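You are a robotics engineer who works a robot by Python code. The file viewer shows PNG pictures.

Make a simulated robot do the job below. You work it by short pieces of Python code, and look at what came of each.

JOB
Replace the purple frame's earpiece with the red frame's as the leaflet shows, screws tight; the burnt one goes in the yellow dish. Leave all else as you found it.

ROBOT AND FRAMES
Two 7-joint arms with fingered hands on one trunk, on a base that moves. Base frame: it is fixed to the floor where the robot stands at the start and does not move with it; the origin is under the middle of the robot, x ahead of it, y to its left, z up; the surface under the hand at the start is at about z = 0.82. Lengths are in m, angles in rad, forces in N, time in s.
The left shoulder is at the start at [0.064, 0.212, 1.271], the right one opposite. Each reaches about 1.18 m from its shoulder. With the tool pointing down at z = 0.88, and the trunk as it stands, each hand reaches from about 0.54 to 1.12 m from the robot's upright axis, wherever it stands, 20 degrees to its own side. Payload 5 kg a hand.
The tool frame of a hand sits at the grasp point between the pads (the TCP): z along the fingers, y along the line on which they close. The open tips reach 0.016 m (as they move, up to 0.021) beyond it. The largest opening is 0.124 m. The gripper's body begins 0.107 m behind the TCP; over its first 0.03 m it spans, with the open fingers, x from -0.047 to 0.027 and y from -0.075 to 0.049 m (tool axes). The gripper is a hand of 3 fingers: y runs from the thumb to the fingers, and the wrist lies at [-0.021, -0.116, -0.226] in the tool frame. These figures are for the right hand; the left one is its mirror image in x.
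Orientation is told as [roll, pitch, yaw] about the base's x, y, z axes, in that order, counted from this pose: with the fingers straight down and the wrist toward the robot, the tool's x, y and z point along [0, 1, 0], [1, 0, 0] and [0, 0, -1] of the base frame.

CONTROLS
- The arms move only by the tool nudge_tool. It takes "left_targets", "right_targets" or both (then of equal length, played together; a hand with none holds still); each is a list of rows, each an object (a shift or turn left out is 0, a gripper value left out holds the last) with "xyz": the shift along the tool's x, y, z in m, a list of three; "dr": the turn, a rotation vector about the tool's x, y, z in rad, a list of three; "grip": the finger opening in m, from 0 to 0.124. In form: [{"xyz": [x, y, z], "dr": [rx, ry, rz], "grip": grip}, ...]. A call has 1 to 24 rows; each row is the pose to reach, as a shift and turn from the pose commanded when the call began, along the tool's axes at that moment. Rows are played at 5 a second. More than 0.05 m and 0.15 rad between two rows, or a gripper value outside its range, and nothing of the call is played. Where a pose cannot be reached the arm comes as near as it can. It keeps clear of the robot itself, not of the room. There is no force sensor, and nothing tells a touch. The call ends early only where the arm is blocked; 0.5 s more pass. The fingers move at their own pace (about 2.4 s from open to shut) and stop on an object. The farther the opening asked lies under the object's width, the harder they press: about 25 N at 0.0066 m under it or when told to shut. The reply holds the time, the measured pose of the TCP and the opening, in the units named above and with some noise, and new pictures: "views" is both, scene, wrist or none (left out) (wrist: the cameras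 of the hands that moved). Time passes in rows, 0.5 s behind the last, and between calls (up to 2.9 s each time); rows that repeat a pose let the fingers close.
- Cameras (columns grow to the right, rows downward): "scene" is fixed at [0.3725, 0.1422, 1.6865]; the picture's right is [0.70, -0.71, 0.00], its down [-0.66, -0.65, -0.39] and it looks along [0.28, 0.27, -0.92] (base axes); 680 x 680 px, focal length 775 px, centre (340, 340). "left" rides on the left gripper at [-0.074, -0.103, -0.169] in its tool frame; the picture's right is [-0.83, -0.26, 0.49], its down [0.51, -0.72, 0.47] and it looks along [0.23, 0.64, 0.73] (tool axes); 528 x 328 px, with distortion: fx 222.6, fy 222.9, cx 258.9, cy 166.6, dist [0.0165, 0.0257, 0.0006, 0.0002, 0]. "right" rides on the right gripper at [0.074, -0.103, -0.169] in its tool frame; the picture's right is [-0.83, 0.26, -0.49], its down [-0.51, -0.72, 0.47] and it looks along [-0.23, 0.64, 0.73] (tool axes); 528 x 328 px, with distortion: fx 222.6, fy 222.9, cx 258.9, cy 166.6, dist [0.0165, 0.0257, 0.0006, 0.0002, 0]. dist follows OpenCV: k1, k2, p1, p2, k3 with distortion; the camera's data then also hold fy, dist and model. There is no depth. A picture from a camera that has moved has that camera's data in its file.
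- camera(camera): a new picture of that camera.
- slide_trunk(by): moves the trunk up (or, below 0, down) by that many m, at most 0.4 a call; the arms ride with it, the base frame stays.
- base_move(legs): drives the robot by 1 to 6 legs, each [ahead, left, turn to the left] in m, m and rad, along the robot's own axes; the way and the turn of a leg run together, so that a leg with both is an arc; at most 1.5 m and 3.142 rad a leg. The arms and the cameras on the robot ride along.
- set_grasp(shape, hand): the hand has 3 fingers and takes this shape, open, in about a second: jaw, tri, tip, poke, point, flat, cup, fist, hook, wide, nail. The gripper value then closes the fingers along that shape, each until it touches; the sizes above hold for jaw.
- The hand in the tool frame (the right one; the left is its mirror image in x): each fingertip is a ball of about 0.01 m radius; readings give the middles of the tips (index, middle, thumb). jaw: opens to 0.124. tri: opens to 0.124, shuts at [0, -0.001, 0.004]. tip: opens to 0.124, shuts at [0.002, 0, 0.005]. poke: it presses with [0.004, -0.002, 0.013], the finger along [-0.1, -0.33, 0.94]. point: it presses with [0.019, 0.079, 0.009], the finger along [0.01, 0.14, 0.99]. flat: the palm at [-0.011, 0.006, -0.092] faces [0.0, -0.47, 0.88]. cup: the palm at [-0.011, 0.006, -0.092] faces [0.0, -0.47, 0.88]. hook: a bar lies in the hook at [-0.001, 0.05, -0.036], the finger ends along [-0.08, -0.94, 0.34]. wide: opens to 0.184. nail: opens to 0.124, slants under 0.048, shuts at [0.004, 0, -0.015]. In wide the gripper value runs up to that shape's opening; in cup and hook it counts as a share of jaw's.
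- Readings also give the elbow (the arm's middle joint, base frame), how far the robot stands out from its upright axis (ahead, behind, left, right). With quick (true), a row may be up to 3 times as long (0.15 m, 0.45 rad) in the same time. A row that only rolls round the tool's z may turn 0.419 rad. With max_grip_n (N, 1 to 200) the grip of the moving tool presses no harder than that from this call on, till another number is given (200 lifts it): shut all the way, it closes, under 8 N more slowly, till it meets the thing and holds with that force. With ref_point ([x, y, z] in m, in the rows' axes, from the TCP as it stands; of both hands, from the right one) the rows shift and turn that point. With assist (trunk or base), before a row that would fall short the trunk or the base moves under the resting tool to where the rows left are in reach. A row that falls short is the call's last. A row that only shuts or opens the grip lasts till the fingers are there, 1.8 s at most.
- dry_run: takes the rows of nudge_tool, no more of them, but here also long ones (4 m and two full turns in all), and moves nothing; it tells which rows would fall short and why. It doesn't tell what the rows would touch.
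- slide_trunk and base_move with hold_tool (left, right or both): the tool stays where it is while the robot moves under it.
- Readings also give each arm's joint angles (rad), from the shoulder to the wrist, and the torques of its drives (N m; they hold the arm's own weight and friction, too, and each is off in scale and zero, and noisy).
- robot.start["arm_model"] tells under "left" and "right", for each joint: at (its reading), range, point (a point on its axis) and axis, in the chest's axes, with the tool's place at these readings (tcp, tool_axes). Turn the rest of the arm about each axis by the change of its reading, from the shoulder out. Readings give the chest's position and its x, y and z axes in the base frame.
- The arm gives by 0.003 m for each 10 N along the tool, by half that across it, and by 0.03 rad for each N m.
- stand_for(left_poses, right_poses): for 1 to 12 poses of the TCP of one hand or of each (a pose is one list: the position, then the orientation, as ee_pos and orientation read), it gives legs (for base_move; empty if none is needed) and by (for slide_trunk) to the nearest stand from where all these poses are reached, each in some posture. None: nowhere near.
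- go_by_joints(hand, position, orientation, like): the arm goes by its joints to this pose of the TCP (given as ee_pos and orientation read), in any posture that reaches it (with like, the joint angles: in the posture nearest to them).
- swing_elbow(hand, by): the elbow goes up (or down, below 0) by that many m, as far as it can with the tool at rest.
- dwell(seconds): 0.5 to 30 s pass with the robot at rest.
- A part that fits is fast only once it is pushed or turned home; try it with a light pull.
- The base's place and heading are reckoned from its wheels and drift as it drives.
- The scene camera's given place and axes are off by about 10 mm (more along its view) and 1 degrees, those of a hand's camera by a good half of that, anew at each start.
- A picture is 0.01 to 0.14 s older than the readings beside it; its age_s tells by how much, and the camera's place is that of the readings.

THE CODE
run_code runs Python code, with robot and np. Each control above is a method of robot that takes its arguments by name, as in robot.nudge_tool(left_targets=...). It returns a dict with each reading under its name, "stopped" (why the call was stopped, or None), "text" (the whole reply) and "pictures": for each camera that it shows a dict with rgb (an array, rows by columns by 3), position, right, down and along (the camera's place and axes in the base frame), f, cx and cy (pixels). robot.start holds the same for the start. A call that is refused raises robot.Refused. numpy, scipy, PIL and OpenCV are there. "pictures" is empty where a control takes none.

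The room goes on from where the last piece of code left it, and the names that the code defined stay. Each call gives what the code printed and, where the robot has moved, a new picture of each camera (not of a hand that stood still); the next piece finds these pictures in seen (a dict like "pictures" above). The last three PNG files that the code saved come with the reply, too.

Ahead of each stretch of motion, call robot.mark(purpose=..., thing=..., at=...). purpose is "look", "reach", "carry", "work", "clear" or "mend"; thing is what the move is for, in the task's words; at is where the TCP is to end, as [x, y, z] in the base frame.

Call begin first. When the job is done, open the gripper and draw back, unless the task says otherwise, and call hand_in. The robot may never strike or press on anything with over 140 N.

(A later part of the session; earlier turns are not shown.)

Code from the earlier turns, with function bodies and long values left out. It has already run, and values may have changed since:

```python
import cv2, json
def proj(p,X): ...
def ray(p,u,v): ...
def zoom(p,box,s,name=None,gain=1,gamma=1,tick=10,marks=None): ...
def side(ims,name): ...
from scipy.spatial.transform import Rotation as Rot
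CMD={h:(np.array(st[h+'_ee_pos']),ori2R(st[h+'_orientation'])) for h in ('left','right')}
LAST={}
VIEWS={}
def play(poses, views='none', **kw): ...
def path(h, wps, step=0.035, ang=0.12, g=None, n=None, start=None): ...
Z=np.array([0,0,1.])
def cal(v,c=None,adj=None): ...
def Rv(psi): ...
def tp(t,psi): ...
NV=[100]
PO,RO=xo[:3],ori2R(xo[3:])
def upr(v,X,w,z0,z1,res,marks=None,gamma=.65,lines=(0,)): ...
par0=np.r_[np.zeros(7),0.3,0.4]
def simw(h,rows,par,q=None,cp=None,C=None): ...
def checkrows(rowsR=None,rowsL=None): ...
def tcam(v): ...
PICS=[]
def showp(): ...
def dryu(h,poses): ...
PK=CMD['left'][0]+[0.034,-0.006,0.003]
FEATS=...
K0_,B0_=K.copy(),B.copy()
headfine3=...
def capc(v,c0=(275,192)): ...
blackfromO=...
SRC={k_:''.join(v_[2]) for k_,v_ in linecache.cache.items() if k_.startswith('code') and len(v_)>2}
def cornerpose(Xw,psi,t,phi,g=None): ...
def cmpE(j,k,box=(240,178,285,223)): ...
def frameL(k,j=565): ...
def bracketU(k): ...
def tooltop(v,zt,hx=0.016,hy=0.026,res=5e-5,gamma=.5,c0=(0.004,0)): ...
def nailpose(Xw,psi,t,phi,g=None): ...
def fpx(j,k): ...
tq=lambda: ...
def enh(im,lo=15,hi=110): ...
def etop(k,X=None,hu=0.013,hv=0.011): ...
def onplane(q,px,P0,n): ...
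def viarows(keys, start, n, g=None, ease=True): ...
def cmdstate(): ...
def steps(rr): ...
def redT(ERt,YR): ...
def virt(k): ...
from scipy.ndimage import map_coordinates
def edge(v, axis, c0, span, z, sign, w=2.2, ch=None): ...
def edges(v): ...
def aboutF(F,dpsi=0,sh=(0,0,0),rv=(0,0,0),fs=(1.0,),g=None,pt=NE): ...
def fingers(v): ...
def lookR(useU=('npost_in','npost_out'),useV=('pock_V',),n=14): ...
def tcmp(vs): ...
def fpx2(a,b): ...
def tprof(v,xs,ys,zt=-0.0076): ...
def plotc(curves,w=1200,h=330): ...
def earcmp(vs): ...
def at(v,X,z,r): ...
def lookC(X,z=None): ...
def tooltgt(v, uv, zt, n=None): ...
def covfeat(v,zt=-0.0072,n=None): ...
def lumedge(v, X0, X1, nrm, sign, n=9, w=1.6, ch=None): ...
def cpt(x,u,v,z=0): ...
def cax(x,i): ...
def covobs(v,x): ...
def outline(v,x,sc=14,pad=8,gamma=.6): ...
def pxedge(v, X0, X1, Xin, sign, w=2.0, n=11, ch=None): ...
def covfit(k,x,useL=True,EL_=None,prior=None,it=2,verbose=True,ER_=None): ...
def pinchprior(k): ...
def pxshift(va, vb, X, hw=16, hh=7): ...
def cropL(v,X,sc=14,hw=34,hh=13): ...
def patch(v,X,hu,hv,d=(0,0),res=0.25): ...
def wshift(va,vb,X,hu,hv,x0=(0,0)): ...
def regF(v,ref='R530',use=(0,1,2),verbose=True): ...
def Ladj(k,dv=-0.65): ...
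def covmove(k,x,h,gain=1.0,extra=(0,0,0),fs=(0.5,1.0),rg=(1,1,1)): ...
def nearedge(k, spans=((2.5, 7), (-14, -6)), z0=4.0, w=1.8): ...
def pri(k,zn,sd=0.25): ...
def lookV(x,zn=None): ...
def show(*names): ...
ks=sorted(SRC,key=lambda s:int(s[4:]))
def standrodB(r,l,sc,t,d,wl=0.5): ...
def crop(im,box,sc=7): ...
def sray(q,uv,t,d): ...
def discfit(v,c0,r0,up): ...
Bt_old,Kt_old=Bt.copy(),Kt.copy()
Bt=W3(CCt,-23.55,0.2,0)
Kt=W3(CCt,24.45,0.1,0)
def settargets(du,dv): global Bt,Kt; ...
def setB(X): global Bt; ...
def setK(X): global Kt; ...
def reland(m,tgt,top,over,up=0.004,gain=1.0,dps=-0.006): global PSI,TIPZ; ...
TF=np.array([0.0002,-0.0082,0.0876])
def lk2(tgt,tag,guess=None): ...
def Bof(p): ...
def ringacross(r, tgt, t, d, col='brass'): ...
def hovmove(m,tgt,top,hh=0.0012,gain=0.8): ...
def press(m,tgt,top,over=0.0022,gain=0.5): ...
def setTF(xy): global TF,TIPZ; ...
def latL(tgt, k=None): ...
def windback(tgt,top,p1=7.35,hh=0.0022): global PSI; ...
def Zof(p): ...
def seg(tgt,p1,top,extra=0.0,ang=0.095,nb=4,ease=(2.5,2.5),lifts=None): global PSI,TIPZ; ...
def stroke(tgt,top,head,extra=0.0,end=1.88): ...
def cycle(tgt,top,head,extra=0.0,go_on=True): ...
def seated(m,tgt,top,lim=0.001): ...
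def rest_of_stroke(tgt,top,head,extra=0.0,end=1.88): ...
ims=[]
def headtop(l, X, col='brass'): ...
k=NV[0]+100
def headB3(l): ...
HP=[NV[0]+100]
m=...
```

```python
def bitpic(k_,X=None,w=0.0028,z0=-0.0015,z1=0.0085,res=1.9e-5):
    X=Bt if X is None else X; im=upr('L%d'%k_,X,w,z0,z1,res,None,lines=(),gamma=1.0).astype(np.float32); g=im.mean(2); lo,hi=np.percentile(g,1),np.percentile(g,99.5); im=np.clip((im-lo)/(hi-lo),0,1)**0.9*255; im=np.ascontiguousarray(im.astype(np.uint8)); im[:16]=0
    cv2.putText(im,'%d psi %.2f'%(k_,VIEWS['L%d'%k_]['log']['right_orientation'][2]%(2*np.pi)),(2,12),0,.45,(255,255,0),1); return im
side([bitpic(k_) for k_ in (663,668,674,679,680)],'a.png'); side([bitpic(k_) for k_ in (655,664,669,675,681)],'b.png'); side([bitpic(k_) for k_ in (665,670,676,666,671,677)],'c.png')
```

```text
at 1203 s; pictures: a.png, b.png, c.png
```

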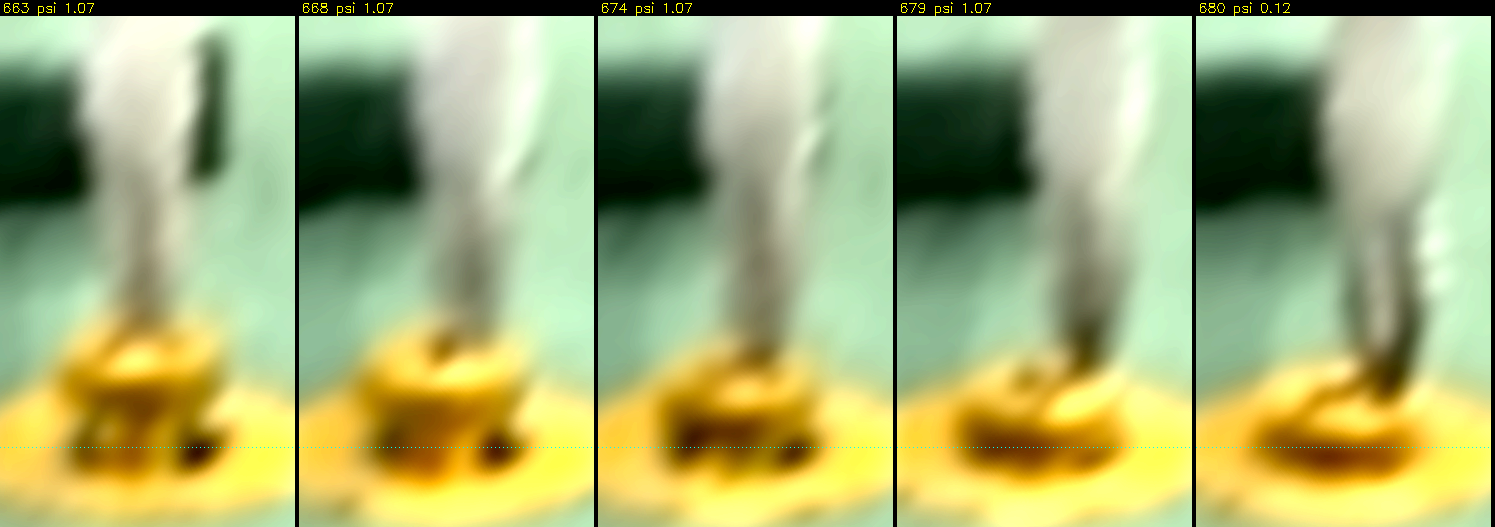

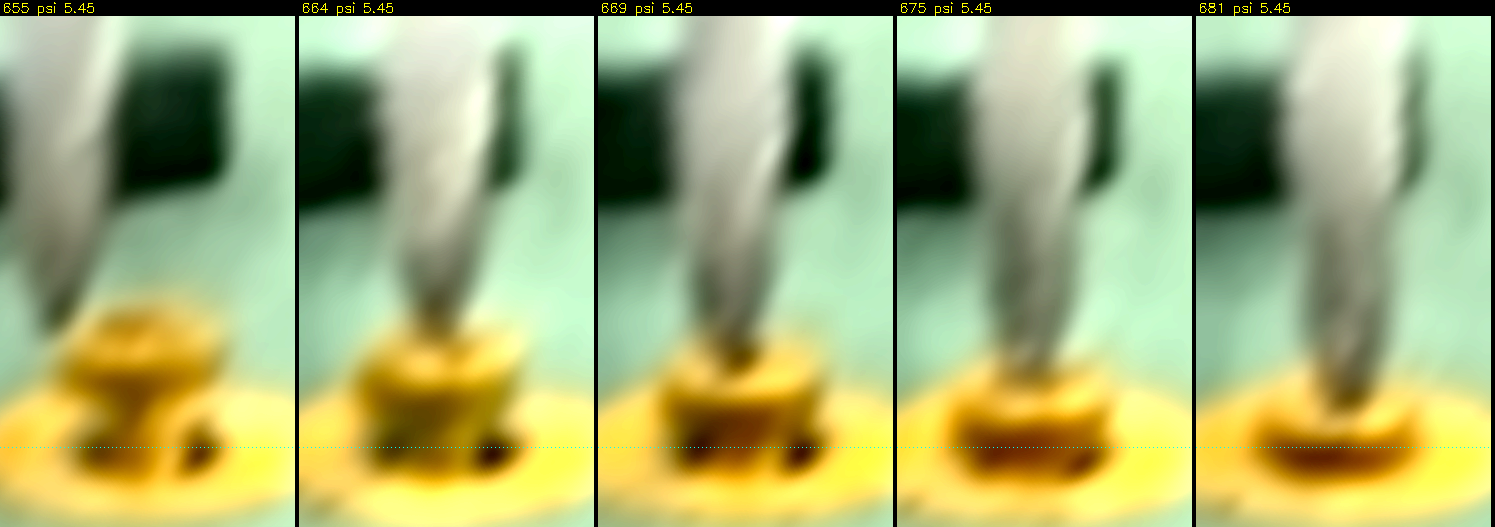

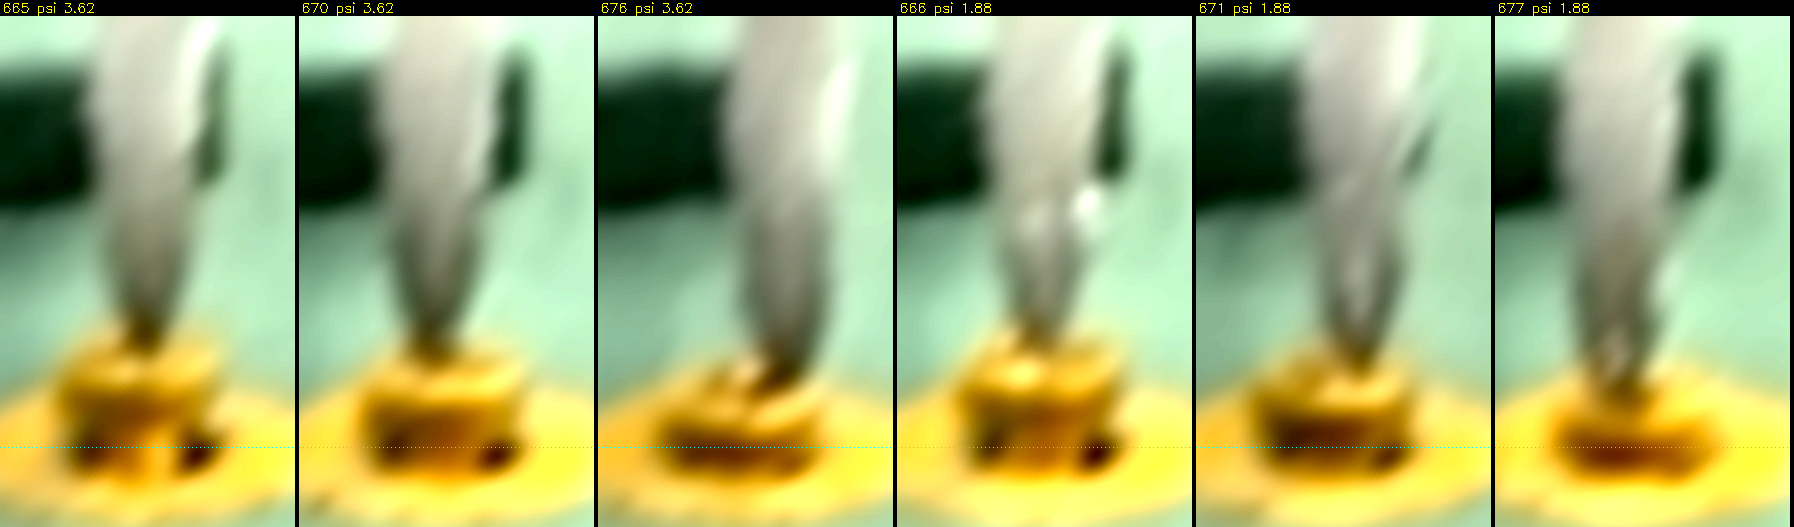

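```python
setB(Bt+0.00015*np.array([0.52,0.86,0])); setTF((-2.3,-10.2)); PICS.clear(); HP=[681]
seg(Bt,4.5,0.001); m=lk2(Bt,'turn',Bt+[0,0,0.001]); HP.append(NV[0]+100); print(LAST['right_fingertips'],tq())
if seated(m,Bt,0.001,0.0012):
    seg(Bt,3.62,0.001); off,l=latL(Bt); HP.append(NV[0]+100); print(LAST['right_fingertips'],tq())
showp(); side([bitpic(k_) for k_ in HP],'b.png')
```

```text
turn   682 t1206 psi 4.50 tip [-0.7  0.5  0.8] tool [ -3.5 -11.3  88.2] pinch [-0.4 -0.8] bias [ 3.5 -1.2  1.3] lean [-0.002  0.011] el 1.27 q6 2.02
       lumped [2.5 0.1 0.5] tool norm [ -3.3 -11.5] cap [274.8 195.9] tq 35.31 11.98
[[0.0021, 0.0103, 0.0049], [-0.013, -0.0025, -0.0708], [-0.0004, -0.013, 0.0033]] [35.31, 2.33, 11.98, -4.12, 0.16, 0.45, 0.24]
lat    683 psi 3.62 right 0.13 cap [274.4 194.9] tq 39.0 11.92
[[0.0021, 0.0103, 0.0049], [-0.013, -0.0025, -0.0708], [-0.0004, -0.013, 0.0033]] [39.0, -0.47, 11.92, -0.56, 0.41, 0.3, 0.17]
at 1209 s; pictures: scene, right, a.png, b.png
```

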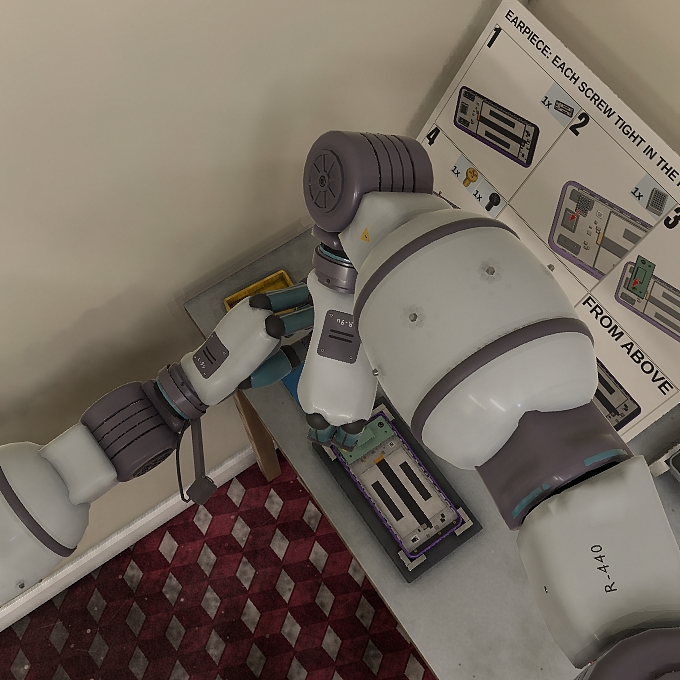

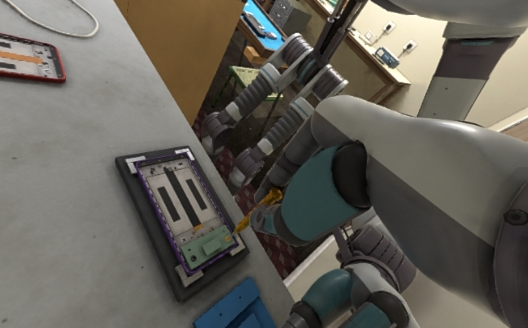

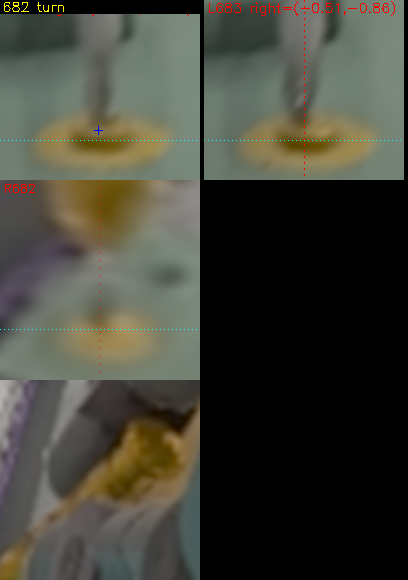

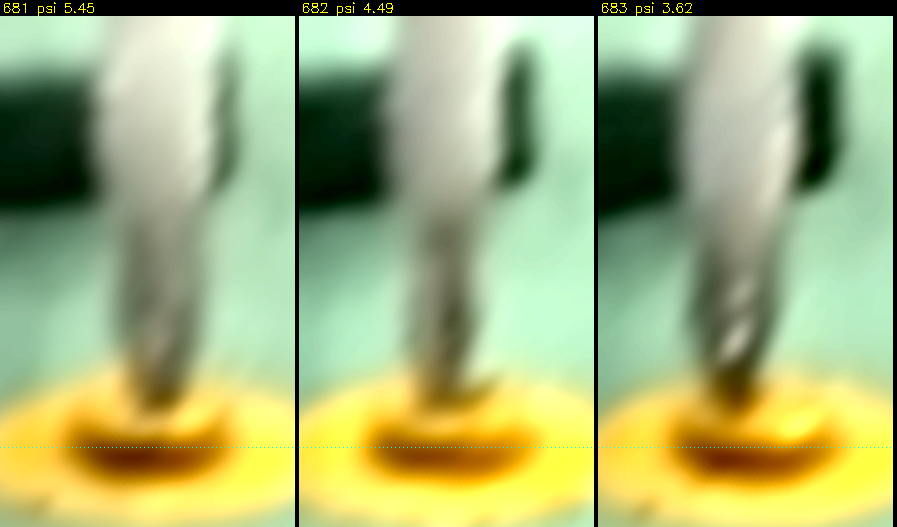

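```python
setTF((-2.7,-10.6)); PICS.clear(); HP=[682,683]
seg(Bt,2.75,0.0009); off,l=latL(Bt); HP.append(NV[0]+100); print(LAST['right_fingertips'],tq())
if abs(off)<1.0:
    seg(Bt,1.88,0.0009); m=lk2(Bt,'turn',Bt+[0,0,0.001]); HP.append(NV[0]+100); print(LAST['right_fingertips'],tq())
showp(); side([bitpic(k_) for k_ in HP],'b.png')
```

```text
lat    684 psi 2.75 right 0.20 cap [273.6 194.4] tq 40.85 13.98
[[0.0021, 0.0103, 0.0049], [-0.013, -0.0025, -0.0708], [-0.0004, -0.013, 0.0033]] [40.85, -0.38, 13.98, 1.14, 0.57, 0.16, 0.07]
turn   685 t1214 psi 1.88 tip [-0.7  0.4  0.7] tool [-3.2 -9.1 88.2] pinch [-0.3  0.1] bias [ 0.1 -1.6  0.1] lean [-0.01  0.01] el 1.22 q6 0.78
       lumped [ 0.   0.  -0.3] tool norm [-3.  -9.3] cap [274.9 195.5] tq 40.75 15.37
[[0.0043, 0.0096, 0.0052], [-0.013, -0.0025, -0.0708], [-0.0011, -0.0125, 0.0025]] [40.75, 0.57, 15.37, -0.23, 0.49, -0.02, 0.1]
at 1214 s; pictures: scene, right, a.png, b.png
```

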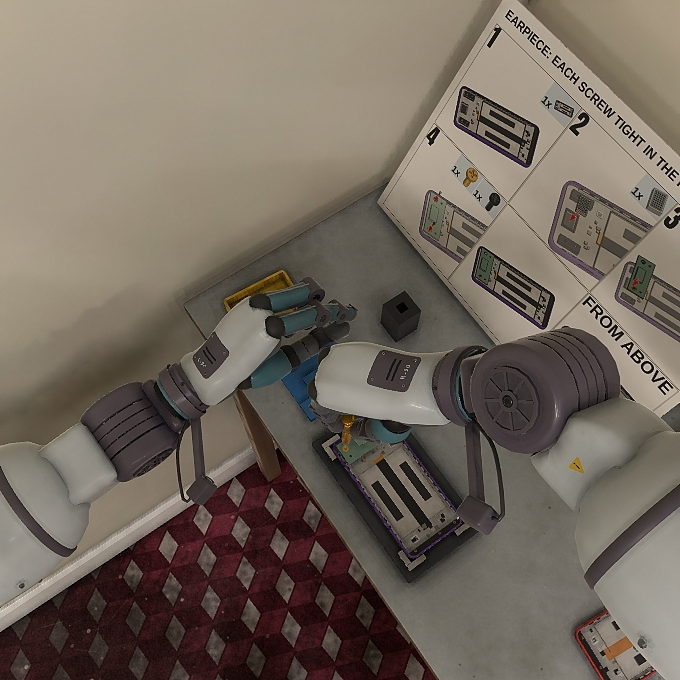

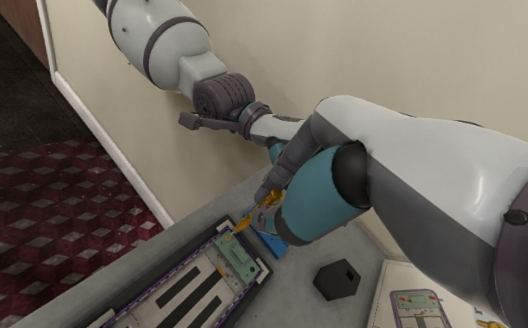

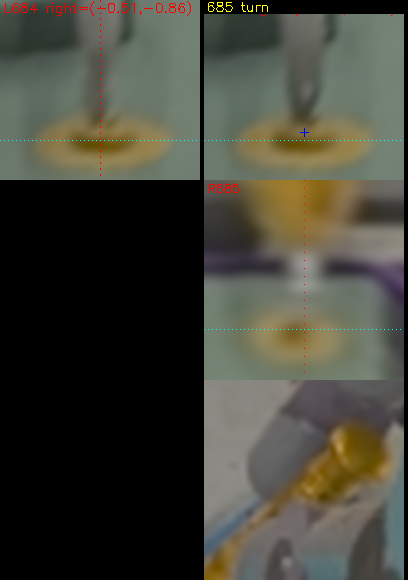

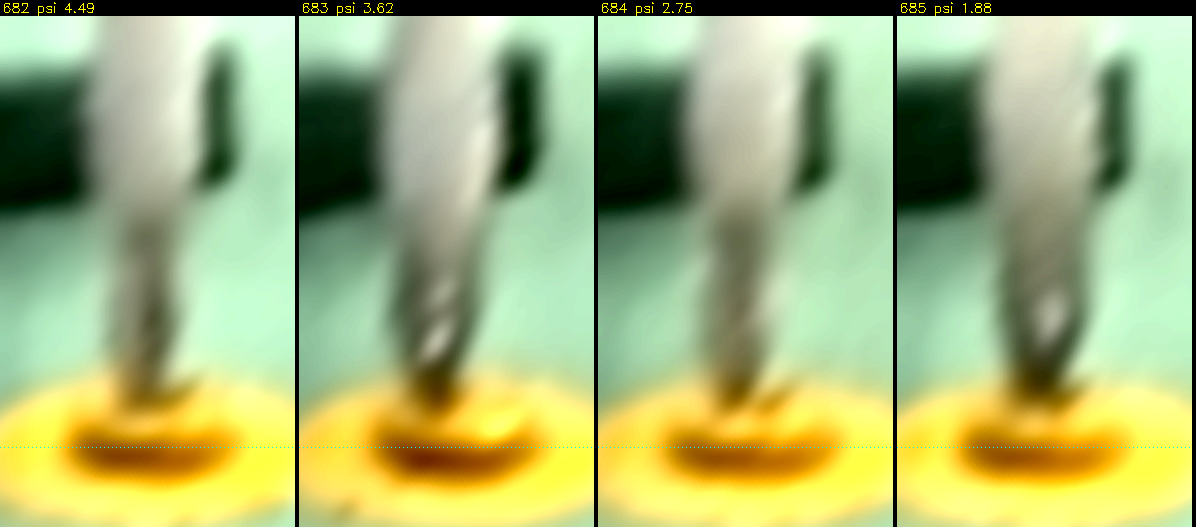

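```python
for grp in ((664,669,675,681),(659,682),(665,670,676,683),(660,684),(661,666,671,677,685)):
    print([(k_,VIEWS['R%d'%k_]['log']['right_joint torques'][6],VIEWS['R%d'%k_]['log']['right_joint torques'][5],VIEWS['R%d'%k_]['log']['right_fingertips'][0][0]) for k_ in grp])
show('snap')
def headpic(k_,X=None):
    X=Bt if X is None else X; im=upr('L%d'%k_,X,0.0026,-0.001,0.0024,1.7e-5,None,lines=(),gamma=1.0).astype(np.float32); g=im[...,0]; g=g/np.median(g[150:,:20]); im=np.clip((g-0.45)/0.8,0,1)*255; im=np.ascontiguousarray(np.repeat(im[...,None],3,2).astype(np.uint8)); im=cv2.resize(im,None,fx=1,fy=2.0); im[:16]=0
    cv2.putText(im,'%d psi %.2f'%(k_,VIEWS['L%d'%k_]['log']['right_orientation'][2]%(2*np.pi)),(2,12),0,.45,(255,255,0),1); return im
side([np.vstack([headpic(a_),headpic(b_)]) for a_,b_ in ((678,682),(679,683),(680,684),(681,685))],'a.png')
```

```text
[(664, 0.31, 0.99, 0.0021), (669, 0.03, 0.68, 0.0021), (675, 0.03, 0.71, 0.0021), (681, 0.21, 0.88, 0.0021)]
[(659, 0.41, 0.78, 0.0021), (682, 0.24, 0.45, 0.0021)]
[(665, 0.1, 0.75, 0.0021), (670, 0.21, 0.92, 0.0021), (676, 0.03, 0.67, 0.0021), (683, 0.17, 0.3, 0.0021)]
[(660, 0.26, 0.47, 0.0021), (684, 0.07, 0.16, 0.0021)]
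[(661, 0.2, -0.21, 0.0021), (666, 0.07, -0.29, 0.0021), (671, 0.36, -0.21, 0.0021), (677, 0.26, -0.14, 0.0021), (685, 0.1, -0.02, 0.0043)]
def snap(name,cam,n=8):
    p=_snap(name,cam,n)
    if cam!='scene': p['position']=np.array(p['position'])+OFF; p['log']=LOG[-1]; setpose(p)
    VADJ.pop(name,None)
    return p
at 1214 s; pictures: a.png
```

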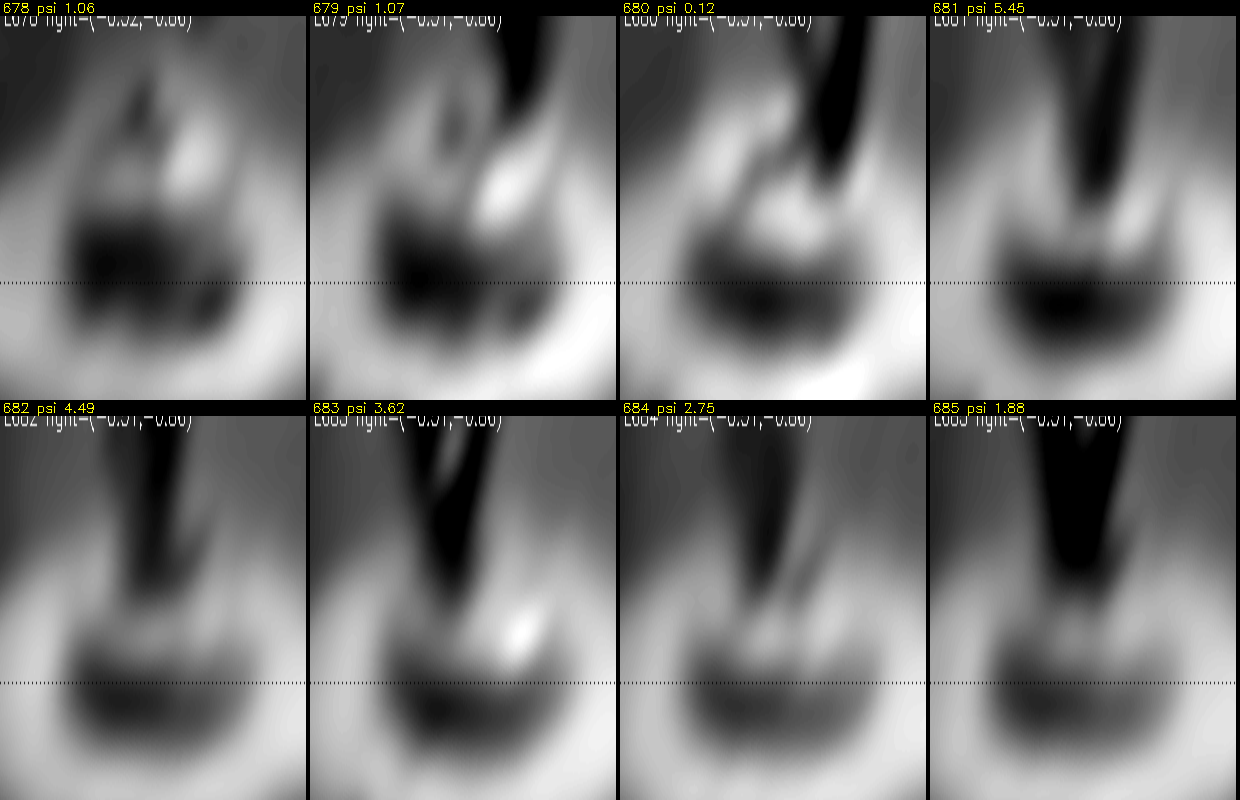

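```python
c0=CMD['right'][0]+CMD['right'][1]@TF; print(np.round((c0-Bt)*1e3,1))
rows=[tp(c0+[0.0003,-0.0002,-z*1e-3],p) for z,p in ((0.9,1.87),(1.7,1.85),(1.8,1.79),(1.8,1.71),(1.8,1.63),(1.8,1.55),(1.8,1.49),(1.8,1.46))]
c=checkrows(rows,None); txt=dryu('right',rows); print(txt)
def avgtq(n=24): return np.round(np.mean([robot.camera(camera='right')['right_joint torques'] for _ in range(n)],0),2)
try: print(avgtq())
except Exception as e: print('no readings',repr(e)[:100])
if c>0.012 and 'every row' in txt:
    PICS.clear(); r=play({'right':rows}); PSI=1.46; m=lk2(Bt,'tight',Bt+[0,0,0.0006]); print(LAST['right_fingertips'],tq()); showp(); side([bitpic(k_) for k_ in (684,685,NV[0]+100)],'b.png'); side([headpic(k_) for k_ in (684,685,NV[0]+100)],'c.png')
```

```text
[-0.7  0.4  1. ]
hands 0.043 room R [0.199 0.28  0.105] L [0.048 0.587 0.031] err 0.044 0.000 end R [ 2.32  0.11 -2.22  1.76 -1.17  0.17  3.    1.39] L [0.17 0.6  0.05 1.93 0.4  0.21 0.42 0.88]
every row is in reach
no readings KeyError('right_joint torques')
tight  686 t1216 psi 1.46 tip [-0.2  0.2  0.7] tool [ -2.  -10.1  86.9] pinch [ 1.1 -0.6] bias [ 0.9 -0.4  0.8] lean [0.002 0.008] el 1.40 q6 0.17
       lumped [0.3 0.  1.5] tool norm [-2.2 -9.9] cap [274.7 194.1] tq 37.39 12.41
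[[0.0043, 0.0096, 0.0052], [-0.013, -0.0025, -0.0708], [-0.0011, -0.0125, 0.0025]] [37.39, 2.62, 12.41, -3.26, 0.16, 0.0, 0.31]
at 1216 s; pictures: scene, right, a.png, b.png, c.png
```

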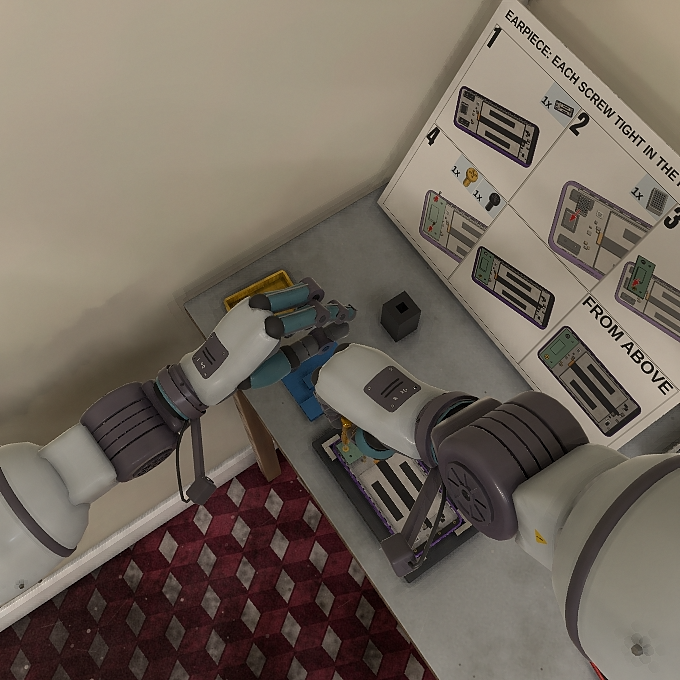

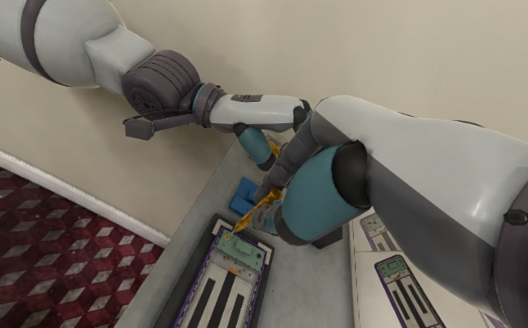

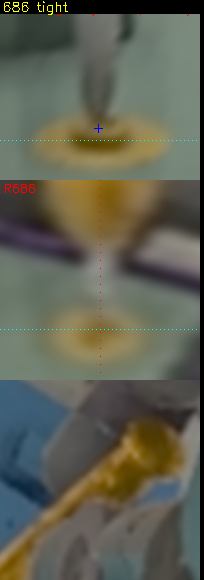

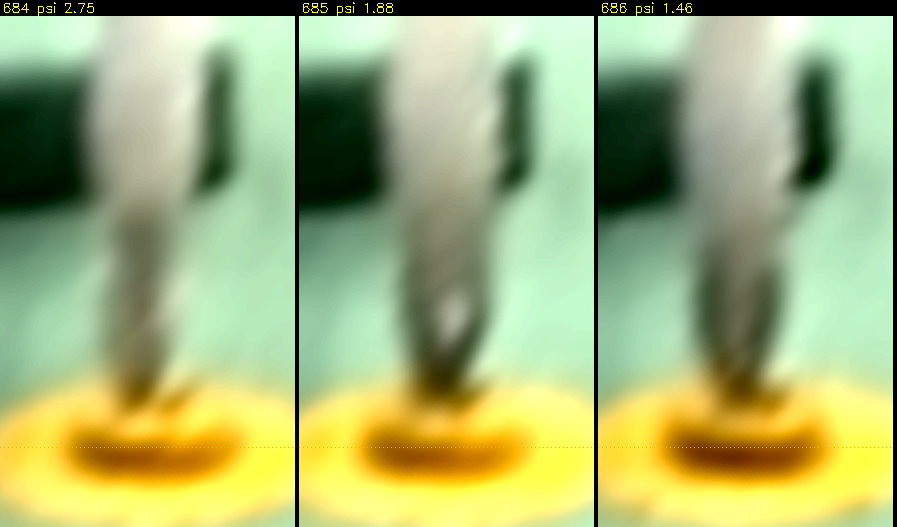

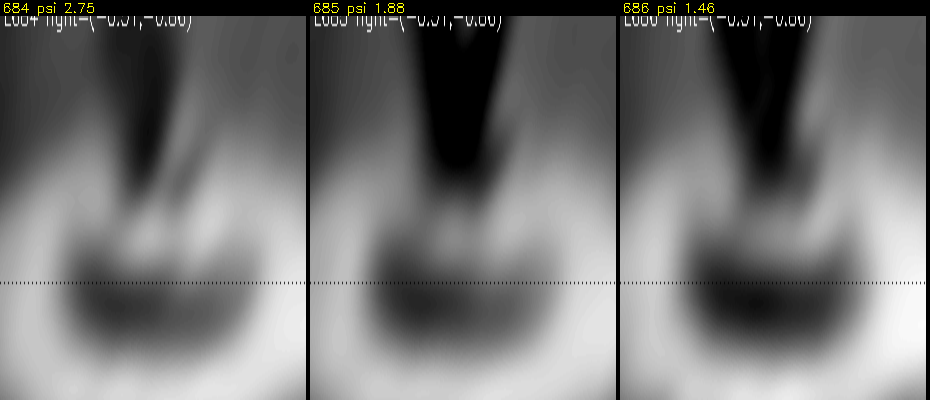

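```python
robot.mark(purpose='clear',thing='brass screw',at=[float(x) for x in CMD['right'][0]+[0,0,0.01]])
P0,R0_=CMD['right']; r=play({'right':[(P0+[0,0,z*1e-3],R0_,None) for z in (2.5,5.5,9,11)]}); PICS.clear(); m=lk2(Bt,'lift',Bt+[0,0,0.007]); k=NV[0]+100; KB=k
for v_,X_ in (('L248',B0_),('L678',Bt),('L%d'%k,Bt)): print(v_,headtop(v_,X_))
showp(); side([upr(v_,X_,0.005,-0.002,0.005,2.2e-5,None,lines=(0,)) for v_,X_ in (('L248',B0_),('L678',Bt),('L%d'%k,Bt))],'b.png'); print(LAST['right_joint angles'],LAST['right_fingertips']); blackfromO('L%d'%k)
side([headpic(248,B0_),headpic(678),headpic(686),headpic(k)],'c.png')
```

```text
lift   687 t1217 psi 1.46 tip [-2.   5.7  8.3] tool [ 0.9 -3.2 89.6] pinch [ 2.9 -0.3] bias [ 1.2 -2.5 -1. ] lean [-0.004  0.089] el 1.41 q6 0.15
       lumped [-1.6  5.5 -1.9] tool norm [ 1.5 -3.9] cap [272.6 195.4] tq 43.48 16.51
L248 (np.float64(-0.12), np.float64(-1.42), np.float64(1.58), np.float64(3.0))
L678 (np.float64(-0.06), np.float64(-1.4), np.float64(1.66), np.float64(3.06))
L687 (np.float64(-0.06), np.float64(-1.44), np.float64(1.44), np.float64(2.88))
[2.358, 0.106, -2.243, 1.768, -1.011, 0.152, 2.889] [[0.0031, 0.0108, 0.005], [-0.013, -0.0025, -0.0708], [0.0017, -0.0136, 0.0035]]
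L687 black head-frame px [-0.39  0.13] 0.996 0.99
at 1217 s; pictures: scene, right, a.png, b.png, c.png
```

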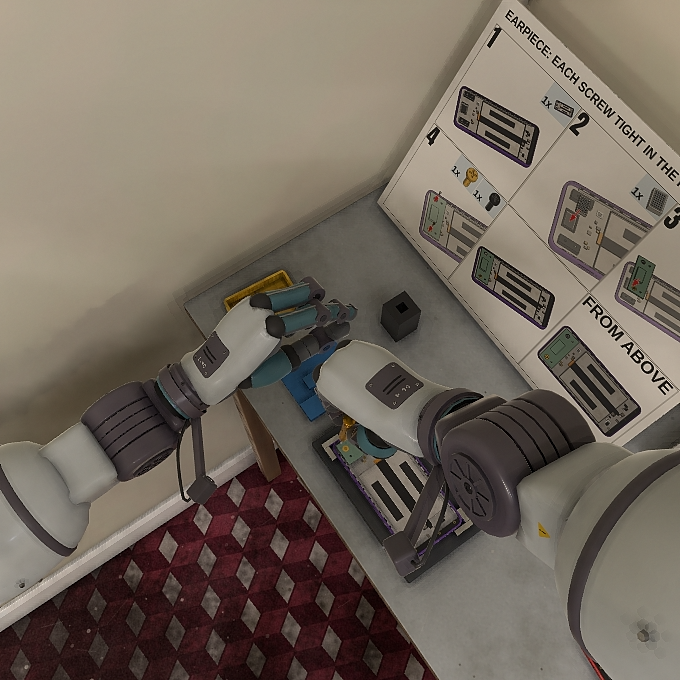

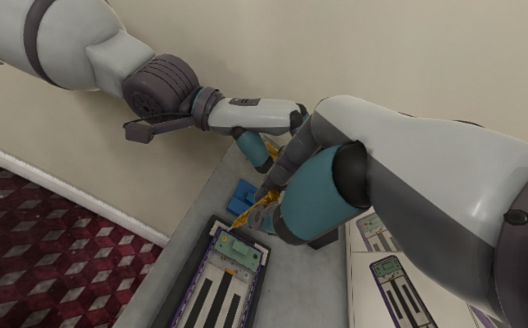

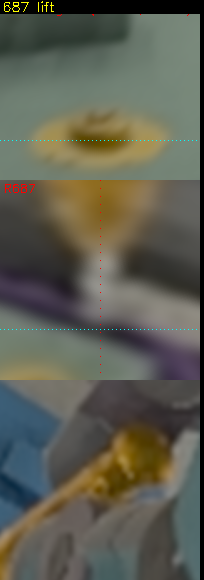

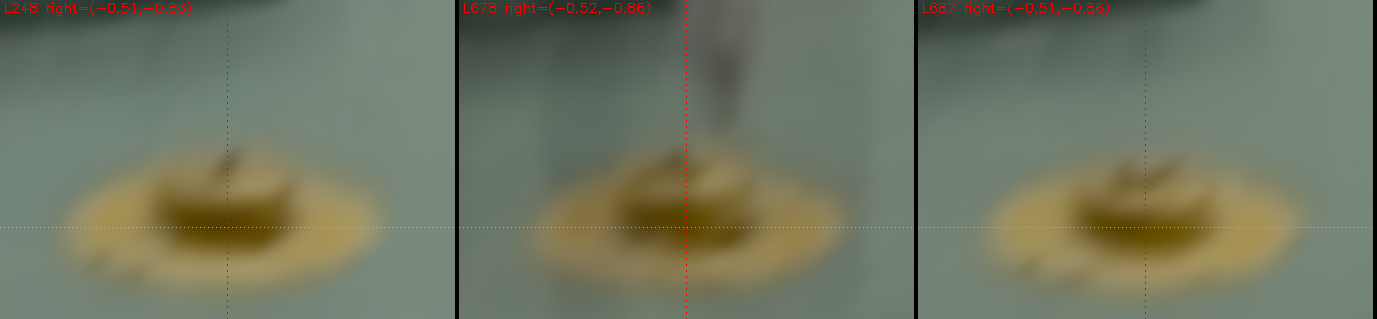

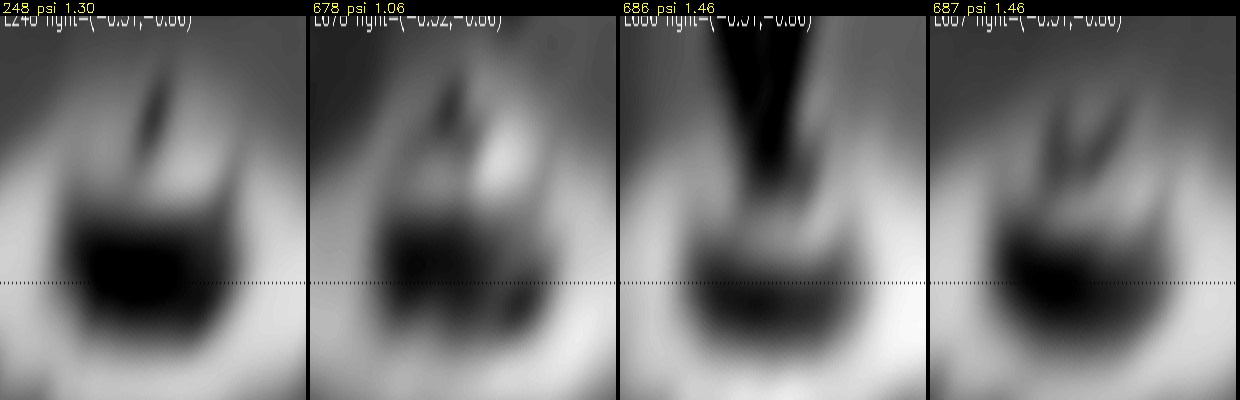

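```python
print(LAST['right_elbow']); GP=np.array([0.0028,-0.0006,0.004]); GP2=GP.copy(); setTF((1.4,-3.9))
c0=CMD['right'][0]+CMD['right'][1]@TF; p0=PSI; p1=7.35; pe=p1+0.06; top_=0.0024; g=np.r_[Kt[:2]-Bof(p1),Kt[2]+top_+0.0035+0.0026]; up=g+[0,0,0.004]
N=22; i=np.arange(1,N+1); w=np.minimum(1,np.minimum(i/5,(N+1-i)/4)); f=np.cumsum(w)/w.sum(); rv0=Rot.from_matrix(CMD['right'][1]@Rv(p0).T).as_rotvec(); rows=[]
for j,x in zip(i,f):
    e=np.clip((x-0.05)/0.8,0,1); e=e*e*(3-2*e); c=c0+(up-c0)*e; c[2]+=0.004*np.sin(np.pi*min(1,j/N*1.05)); Rr=Rot.from_rotvec(rv0*max(0,1-j/6)).as_matrix()@Rv(p0+(pe-p0)*x); rows.append((c-Rr@TF,Rr,None))
rows+=[(c-Rv(p)@TF,Rv(p),None) for c,p in ((up+(g-up)*0.55,pe-0.03),(g,p1))]
rl=path('left',[(PK+[-0.0012,0,0],RO)],n=6); PL0,RL0=CMD['left']; rowsL=[(PL0,RL0,None)]*(len(rows)-7)+rl+[rl[-1]]
steps(rows); c=checkrows(rows,rowsL); o=simw('right',rows,par0); print(np.round(o[::3,:9],2)); print(np.round(o[-1,:9],2)); txt=dryu('right',rows); print(txt)
```

```text
[0.4715, -0.202, 1.4103]
rows 24 max step 0.005 0.322
hands 0.037 room R [0.061 0.322 0.115] L [0.048 0.587 0.03 ] err 0.000 0.000 end R [ 2.39  0.07 -2.25  1.76 -1.99  0.33 -2.1   1.42] L [0.25 0.59 0.02 1.88 0.4  0.19 0.42 0.87]
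[[ 2.32  0.12 -2.19  1.75 -0.99  0.23  2.79  1.39  0.  ]
 [ 2.04  0.14 -1.84  1.5  -0.89  0.86  2.09  1.27  0.  ]
 [ 1.97 -0.14 -1.76  1.08 -0.86  1.61  1.25  1.24  0.  ]
 [ 2.03 -0.32 -1.87  0.99 -1.12  1.96  0.42  1.27  0.  ]
 [ 2.18 -0.3  -1.99  1.33 -1.49  1.81 -0.3   1.33  0.  ]
 [ 2.3  -0.13 -2.05  1.72 -1.94  1.4  -0.88  1.38  0.  ]
 [ 2.33  0.08 -2.13  1.84 -2.21  0.74 -1.59  1.4   0.  ]
 [ 2.45  0.02 -2.32  1.75 -1.89  0.22 -2.18  1.45  0.  ]]
[ 2.39  0.07 -2.25  1.76 -1.99  0.33 -2.1   1.42  0.  ]
every row is in reach
at 1217 s; pictures: scene
```

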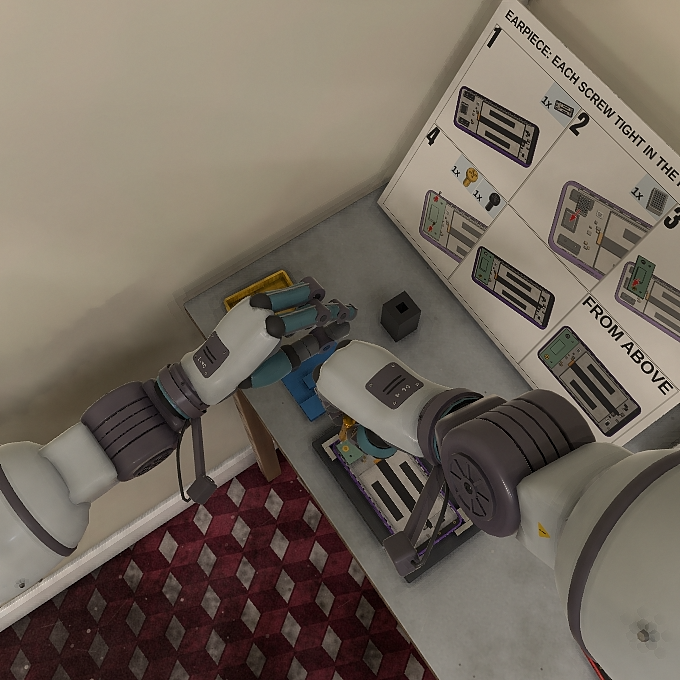

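```python
robot.mark(purpose='reach',thing='black screw',at=[float(x) for x in rows[-1][0]])
r=play({'right':rows,'left':rowsL},quick=True); PSI=7.35; LR='L449'; FEATL=FEATS
PICS.clear(); m=lk2(Kt,'over',Kt+[0,0,0.006]); k=NV[0]+100; l='L%d'%k; headfine3(l); showp(); print(LAST['right_fingertips'],LAST['right_joint angles']); print(ringacross('R%d'%k,Kt,m[0],m[1],'black'))
side([upr('L521',Kt_old,0.006,-0.002,0.009,2.5e-5,None,lines=(0,)),upr(l,Kt,0.006,-0.002,0.009,2.5e-5,[m[0]],lines=(0,))],'b.png')
```

```text
over   688 t1222 psi 7.35 tip [-2.2 -4.5  4.9] tool [ 1.3 -7.1 89.7] pinch [ 3.6 -0.2] bias [ 0.6 -2.  -1.4] lean [-0.016 -0.042] el 1.29 q6 0.67
       lumped [-0.9 -4.8 -3.6] tool norm [ 1.9 -7.9] cap [271.  194.8] tq 43.17 19.68
L688 head (array([-0.02,  0.08]), np.float64(0.993)) shank -0.03 ring (array([-0.03,  0.16]), np.float64(0.987)) frame (array([-0.01,  0.1 ]), np.float64(0.986))
[[0.0028, 0.0093, 0.0051], [-0.013, -0.0025, -0.0708], [0.0016, -0.0137, 0.0029]] [2.086, 0.236, -1.888, 1.758, -1.972, 0.668, -2.438]
(np.float64(-0.43), np.float64(3.06), array([ 0.51, -0.86]))
at 1222 s; pictures: scene, right, left, a.png, b.png
```

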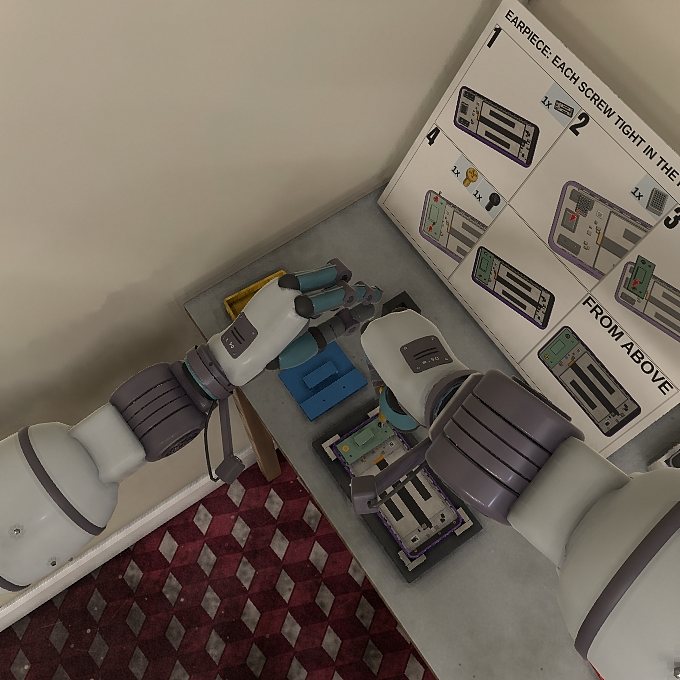

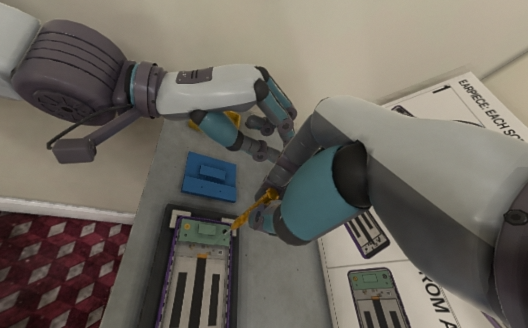

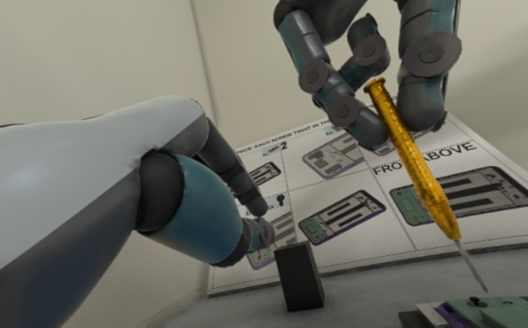

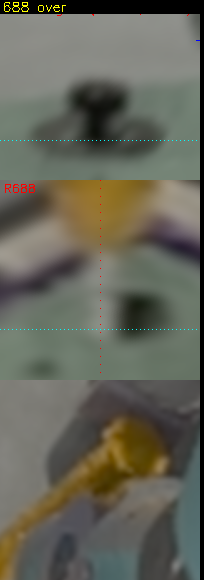

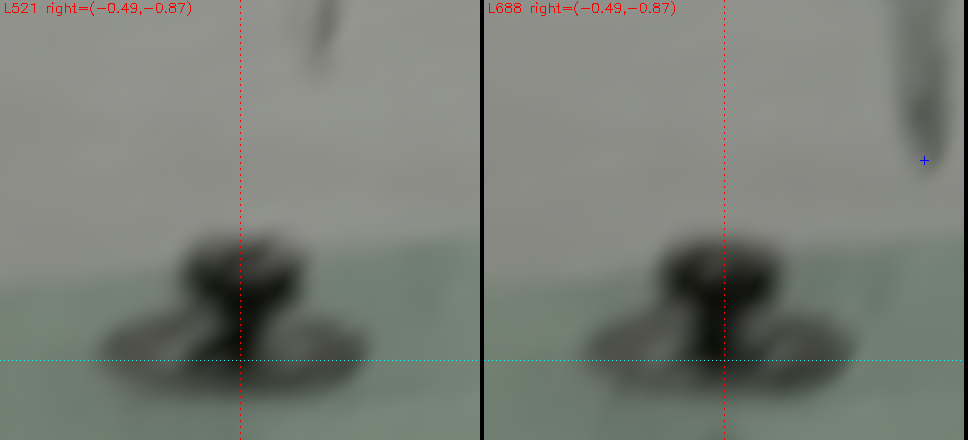

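```python
def pinchinfo(k_):
    v='R%d'%k_; q=tcam(v); c=capc(v); cam=q['position']; rc=ray(q,c[0]+0.25,c[1]+0.25)
    t=np.array([0.001,-0.007,0.0876]); d=t-np.array([0.002,-0.001,0.004]); d/=np.linalg.norm(d); m_,s,n,sd=coneR2(q,VIEWS[v],t,d); X=t-s*d+m_*n; nn=np.cross(X-cam,rc); nn/=np.linalg.norm(nn)
    F=VIEWS[v]['log']['right_fingertips']; y=(F[0][1]+F[2][1])/2; x=(nn@cam-nn[1]*y-nn[2]*0.004)/nn[0]; return x*1e3,(F[0][0]+F[2][0])/2*1e3,c
def coneR2(q,p,t,d,ss=np.arange(0.0215,0.031,0.0005),w=0.011):
    n=np.cross(-d,t-q['position']); n/=np.linalg.norm(n); f=(np.clip(p['fl'],0,255)/255)**2.2; x=np.arange(-w,w,1e-4)
    uv=proj(q,t-ss[:,None,None]*d+x[None,:,None]*n); C=np.stack([map_coordinates(f[...,c],[uv[...,1],uv[...,0]],order=1,mode='nearest') for c in range(3)],-1)
    c=np.minimum(C[...,0]-1.6*C[...,2],2.2*(C[...,0]-C[...,1])+0.3*C[...,0]); top=np.percentile(c,90,axis=1)[:,None]; W=np.clip(c/top,0.1,0.55)-0.1
    m=(W*x).sum(1)/W.sum(1); return np.median(m),ss.mean(),n,m.std()
for k_ in list(range(448,500,3))+[493,494,495,496,497]+list(range(501,513,1))+[646,662,667,672,678,682,685,686,687,688]:
    if 'R%d'%k_ in VIEWS:
        try: x,mid,c=pinchinfo(k_); print(k_,'t%.0f x %.1f mid %.1f cap %.1f %.1f'%(VIEWS['R%d'%k_]['log']['t'],x,mid,c[0],c[1]),VIEWS['R%d'%k_]['log']['right_finger_gap'],end=' | ' if k_%2 else '\n')
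        except Exception as e: print(k_,'?')
side([zoom(VIEWS['R%d'%k_],(240,175,290,230),6,gamma=.7,tick=10) for k_ in(662,678,687,688,482)],'a.png')
```

```text
448 t725 x 0.3 mid 1.6 cap 274.8 194.5 0.0019
451 t732 x 2.5 mid 2.4 cap 273.7 194.4 0.0005 | 454 t739 x 2.2 mid 1.6 cap 274.0 194.5 0.0009
457 t742 x 2.1 mid 2.1 cap 274.1 195.4 0.0016 | 460 t745 x 3.3 mid 3.3 cap 273.6 194.4 0.0023
463 t756 x 4.3 mid 3.8 cap 272.5 193.2 0.0031 | 466 t762 x 4.2 mid 3.0 cap 273.4 193.3 0.0029
469 t770 x 4.2 mid 3.9 cap 273.0 193.9 0.0032 | 472 t777 x 3.1 mid 3.8 cap 273.8 195.1 0.002
475 t785 x 4.0 mid 3.5 cap 273.7 192.8 0.0022 | 478 t798 x 3.5 mid 3.5 cap 274.0 194.1 0.0026
481 t808 x 3.5 mid 3.9 cap 273.2 194.1 0.0026 | 484 t816 x 4.1 mid 3.2 cap 274.2 193.0 0.0026
487 t823 x 4.3 mid 2.5 cap 273.7 192.9 0.0023 | 490 t826 x 3.7 mid 2.3 cap 273.9 191.8 0.0029
493 t829 x 3.0 mid 0.9 cap 274.3 193.2 0.0021 | 496 t836 x 6.1 mid 2.2 cap 271.5 192.9 0.0008
499 t839 x -326.7 mid 2.1 cap 274.7 240.9 0.0014 | 493 t829 x 3.0 mid 0.9 cap 274.3 193.2 0.0021 | 494 t830 x 3.8 mid 1.2 cap 273.9 192.7 0.0044
495 t835 x 4.6 mid 2.5 cap 272.9 192.6 0.0017 | 496 t836 x 6.1 mid 2.2 cap 271.5 192.9 0.0008
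497 t838 x 5.6 mid 2.1 cap 271.9 192.4 0.0022 | 501 t843 x 1.6 mid 1.2 cap 275.3 197.2 0.0024 | 502 t848 x 2.0 mid 1.6 cap 275.2 195.0 0.0011
503 t849 x 2.0 mid 1.6 cap 275.1 195.0 0.0011 | 504 t850 x 2.0 mid 1.6 cap 274.8 195.5 0.0011
505 t851 x 2.4 mid 1.6 cap 275.0 194.5 0.0011 | 506 t856 x 4.4 mid 5.0 cap 272.9 194.7 0.0011
507 t857 x 4.6 mid 5.0 cap 272.8 194.6 0.0011 | 508 t858 x 4.4 mid 5.0 cap 273.2 194.7 0.0011
509 t864 x 5.3 mid 2.4 cap 270.9 194.1 0.001 | 510 t866 x 5.4 mid 2.2 cap 271.4 193.9 0.0029
511 t868 x 5.4 mid 2.2 cap 271.3 193.8 0.0029 | 512 t869 x 5.1 mid 3.0 cap 272.5 192.4 0.0046
646 t1104 x 1.0 mid 1.6 cap 275.5 196.7 0.0046
662 t1137 x 0.8 mid 1.0 cap 274.9 195.7 0.0031
667 t1157 x 1.3 mid 1.1 cap 274.2 195.5 0.0035 | 672 t1176 x 1.5 mid 0.8 cap 273.7 195.4 0.0039
678 t1197 x 1.5 mid 1.6 cap 273.2 195.6 0.0037
682 t1206 x -0.1 mid 0.8 cap 274.8 195.9 0.0032
685 t1214 x 0.5 mid 1.6 cap 274.9 195.5 0.0034 | 686 t1216 x 1.6 mid 1.6 cap 274.7 194.1 0.0034
687 t1217 x 3.5 mid 2.4 cap 272.6 195.4 0.0049 | 688 t1222 x 4.8 mid 2.2 cap 271.0 194.8 0.0034
at 1222 s; pictures: a.png
```

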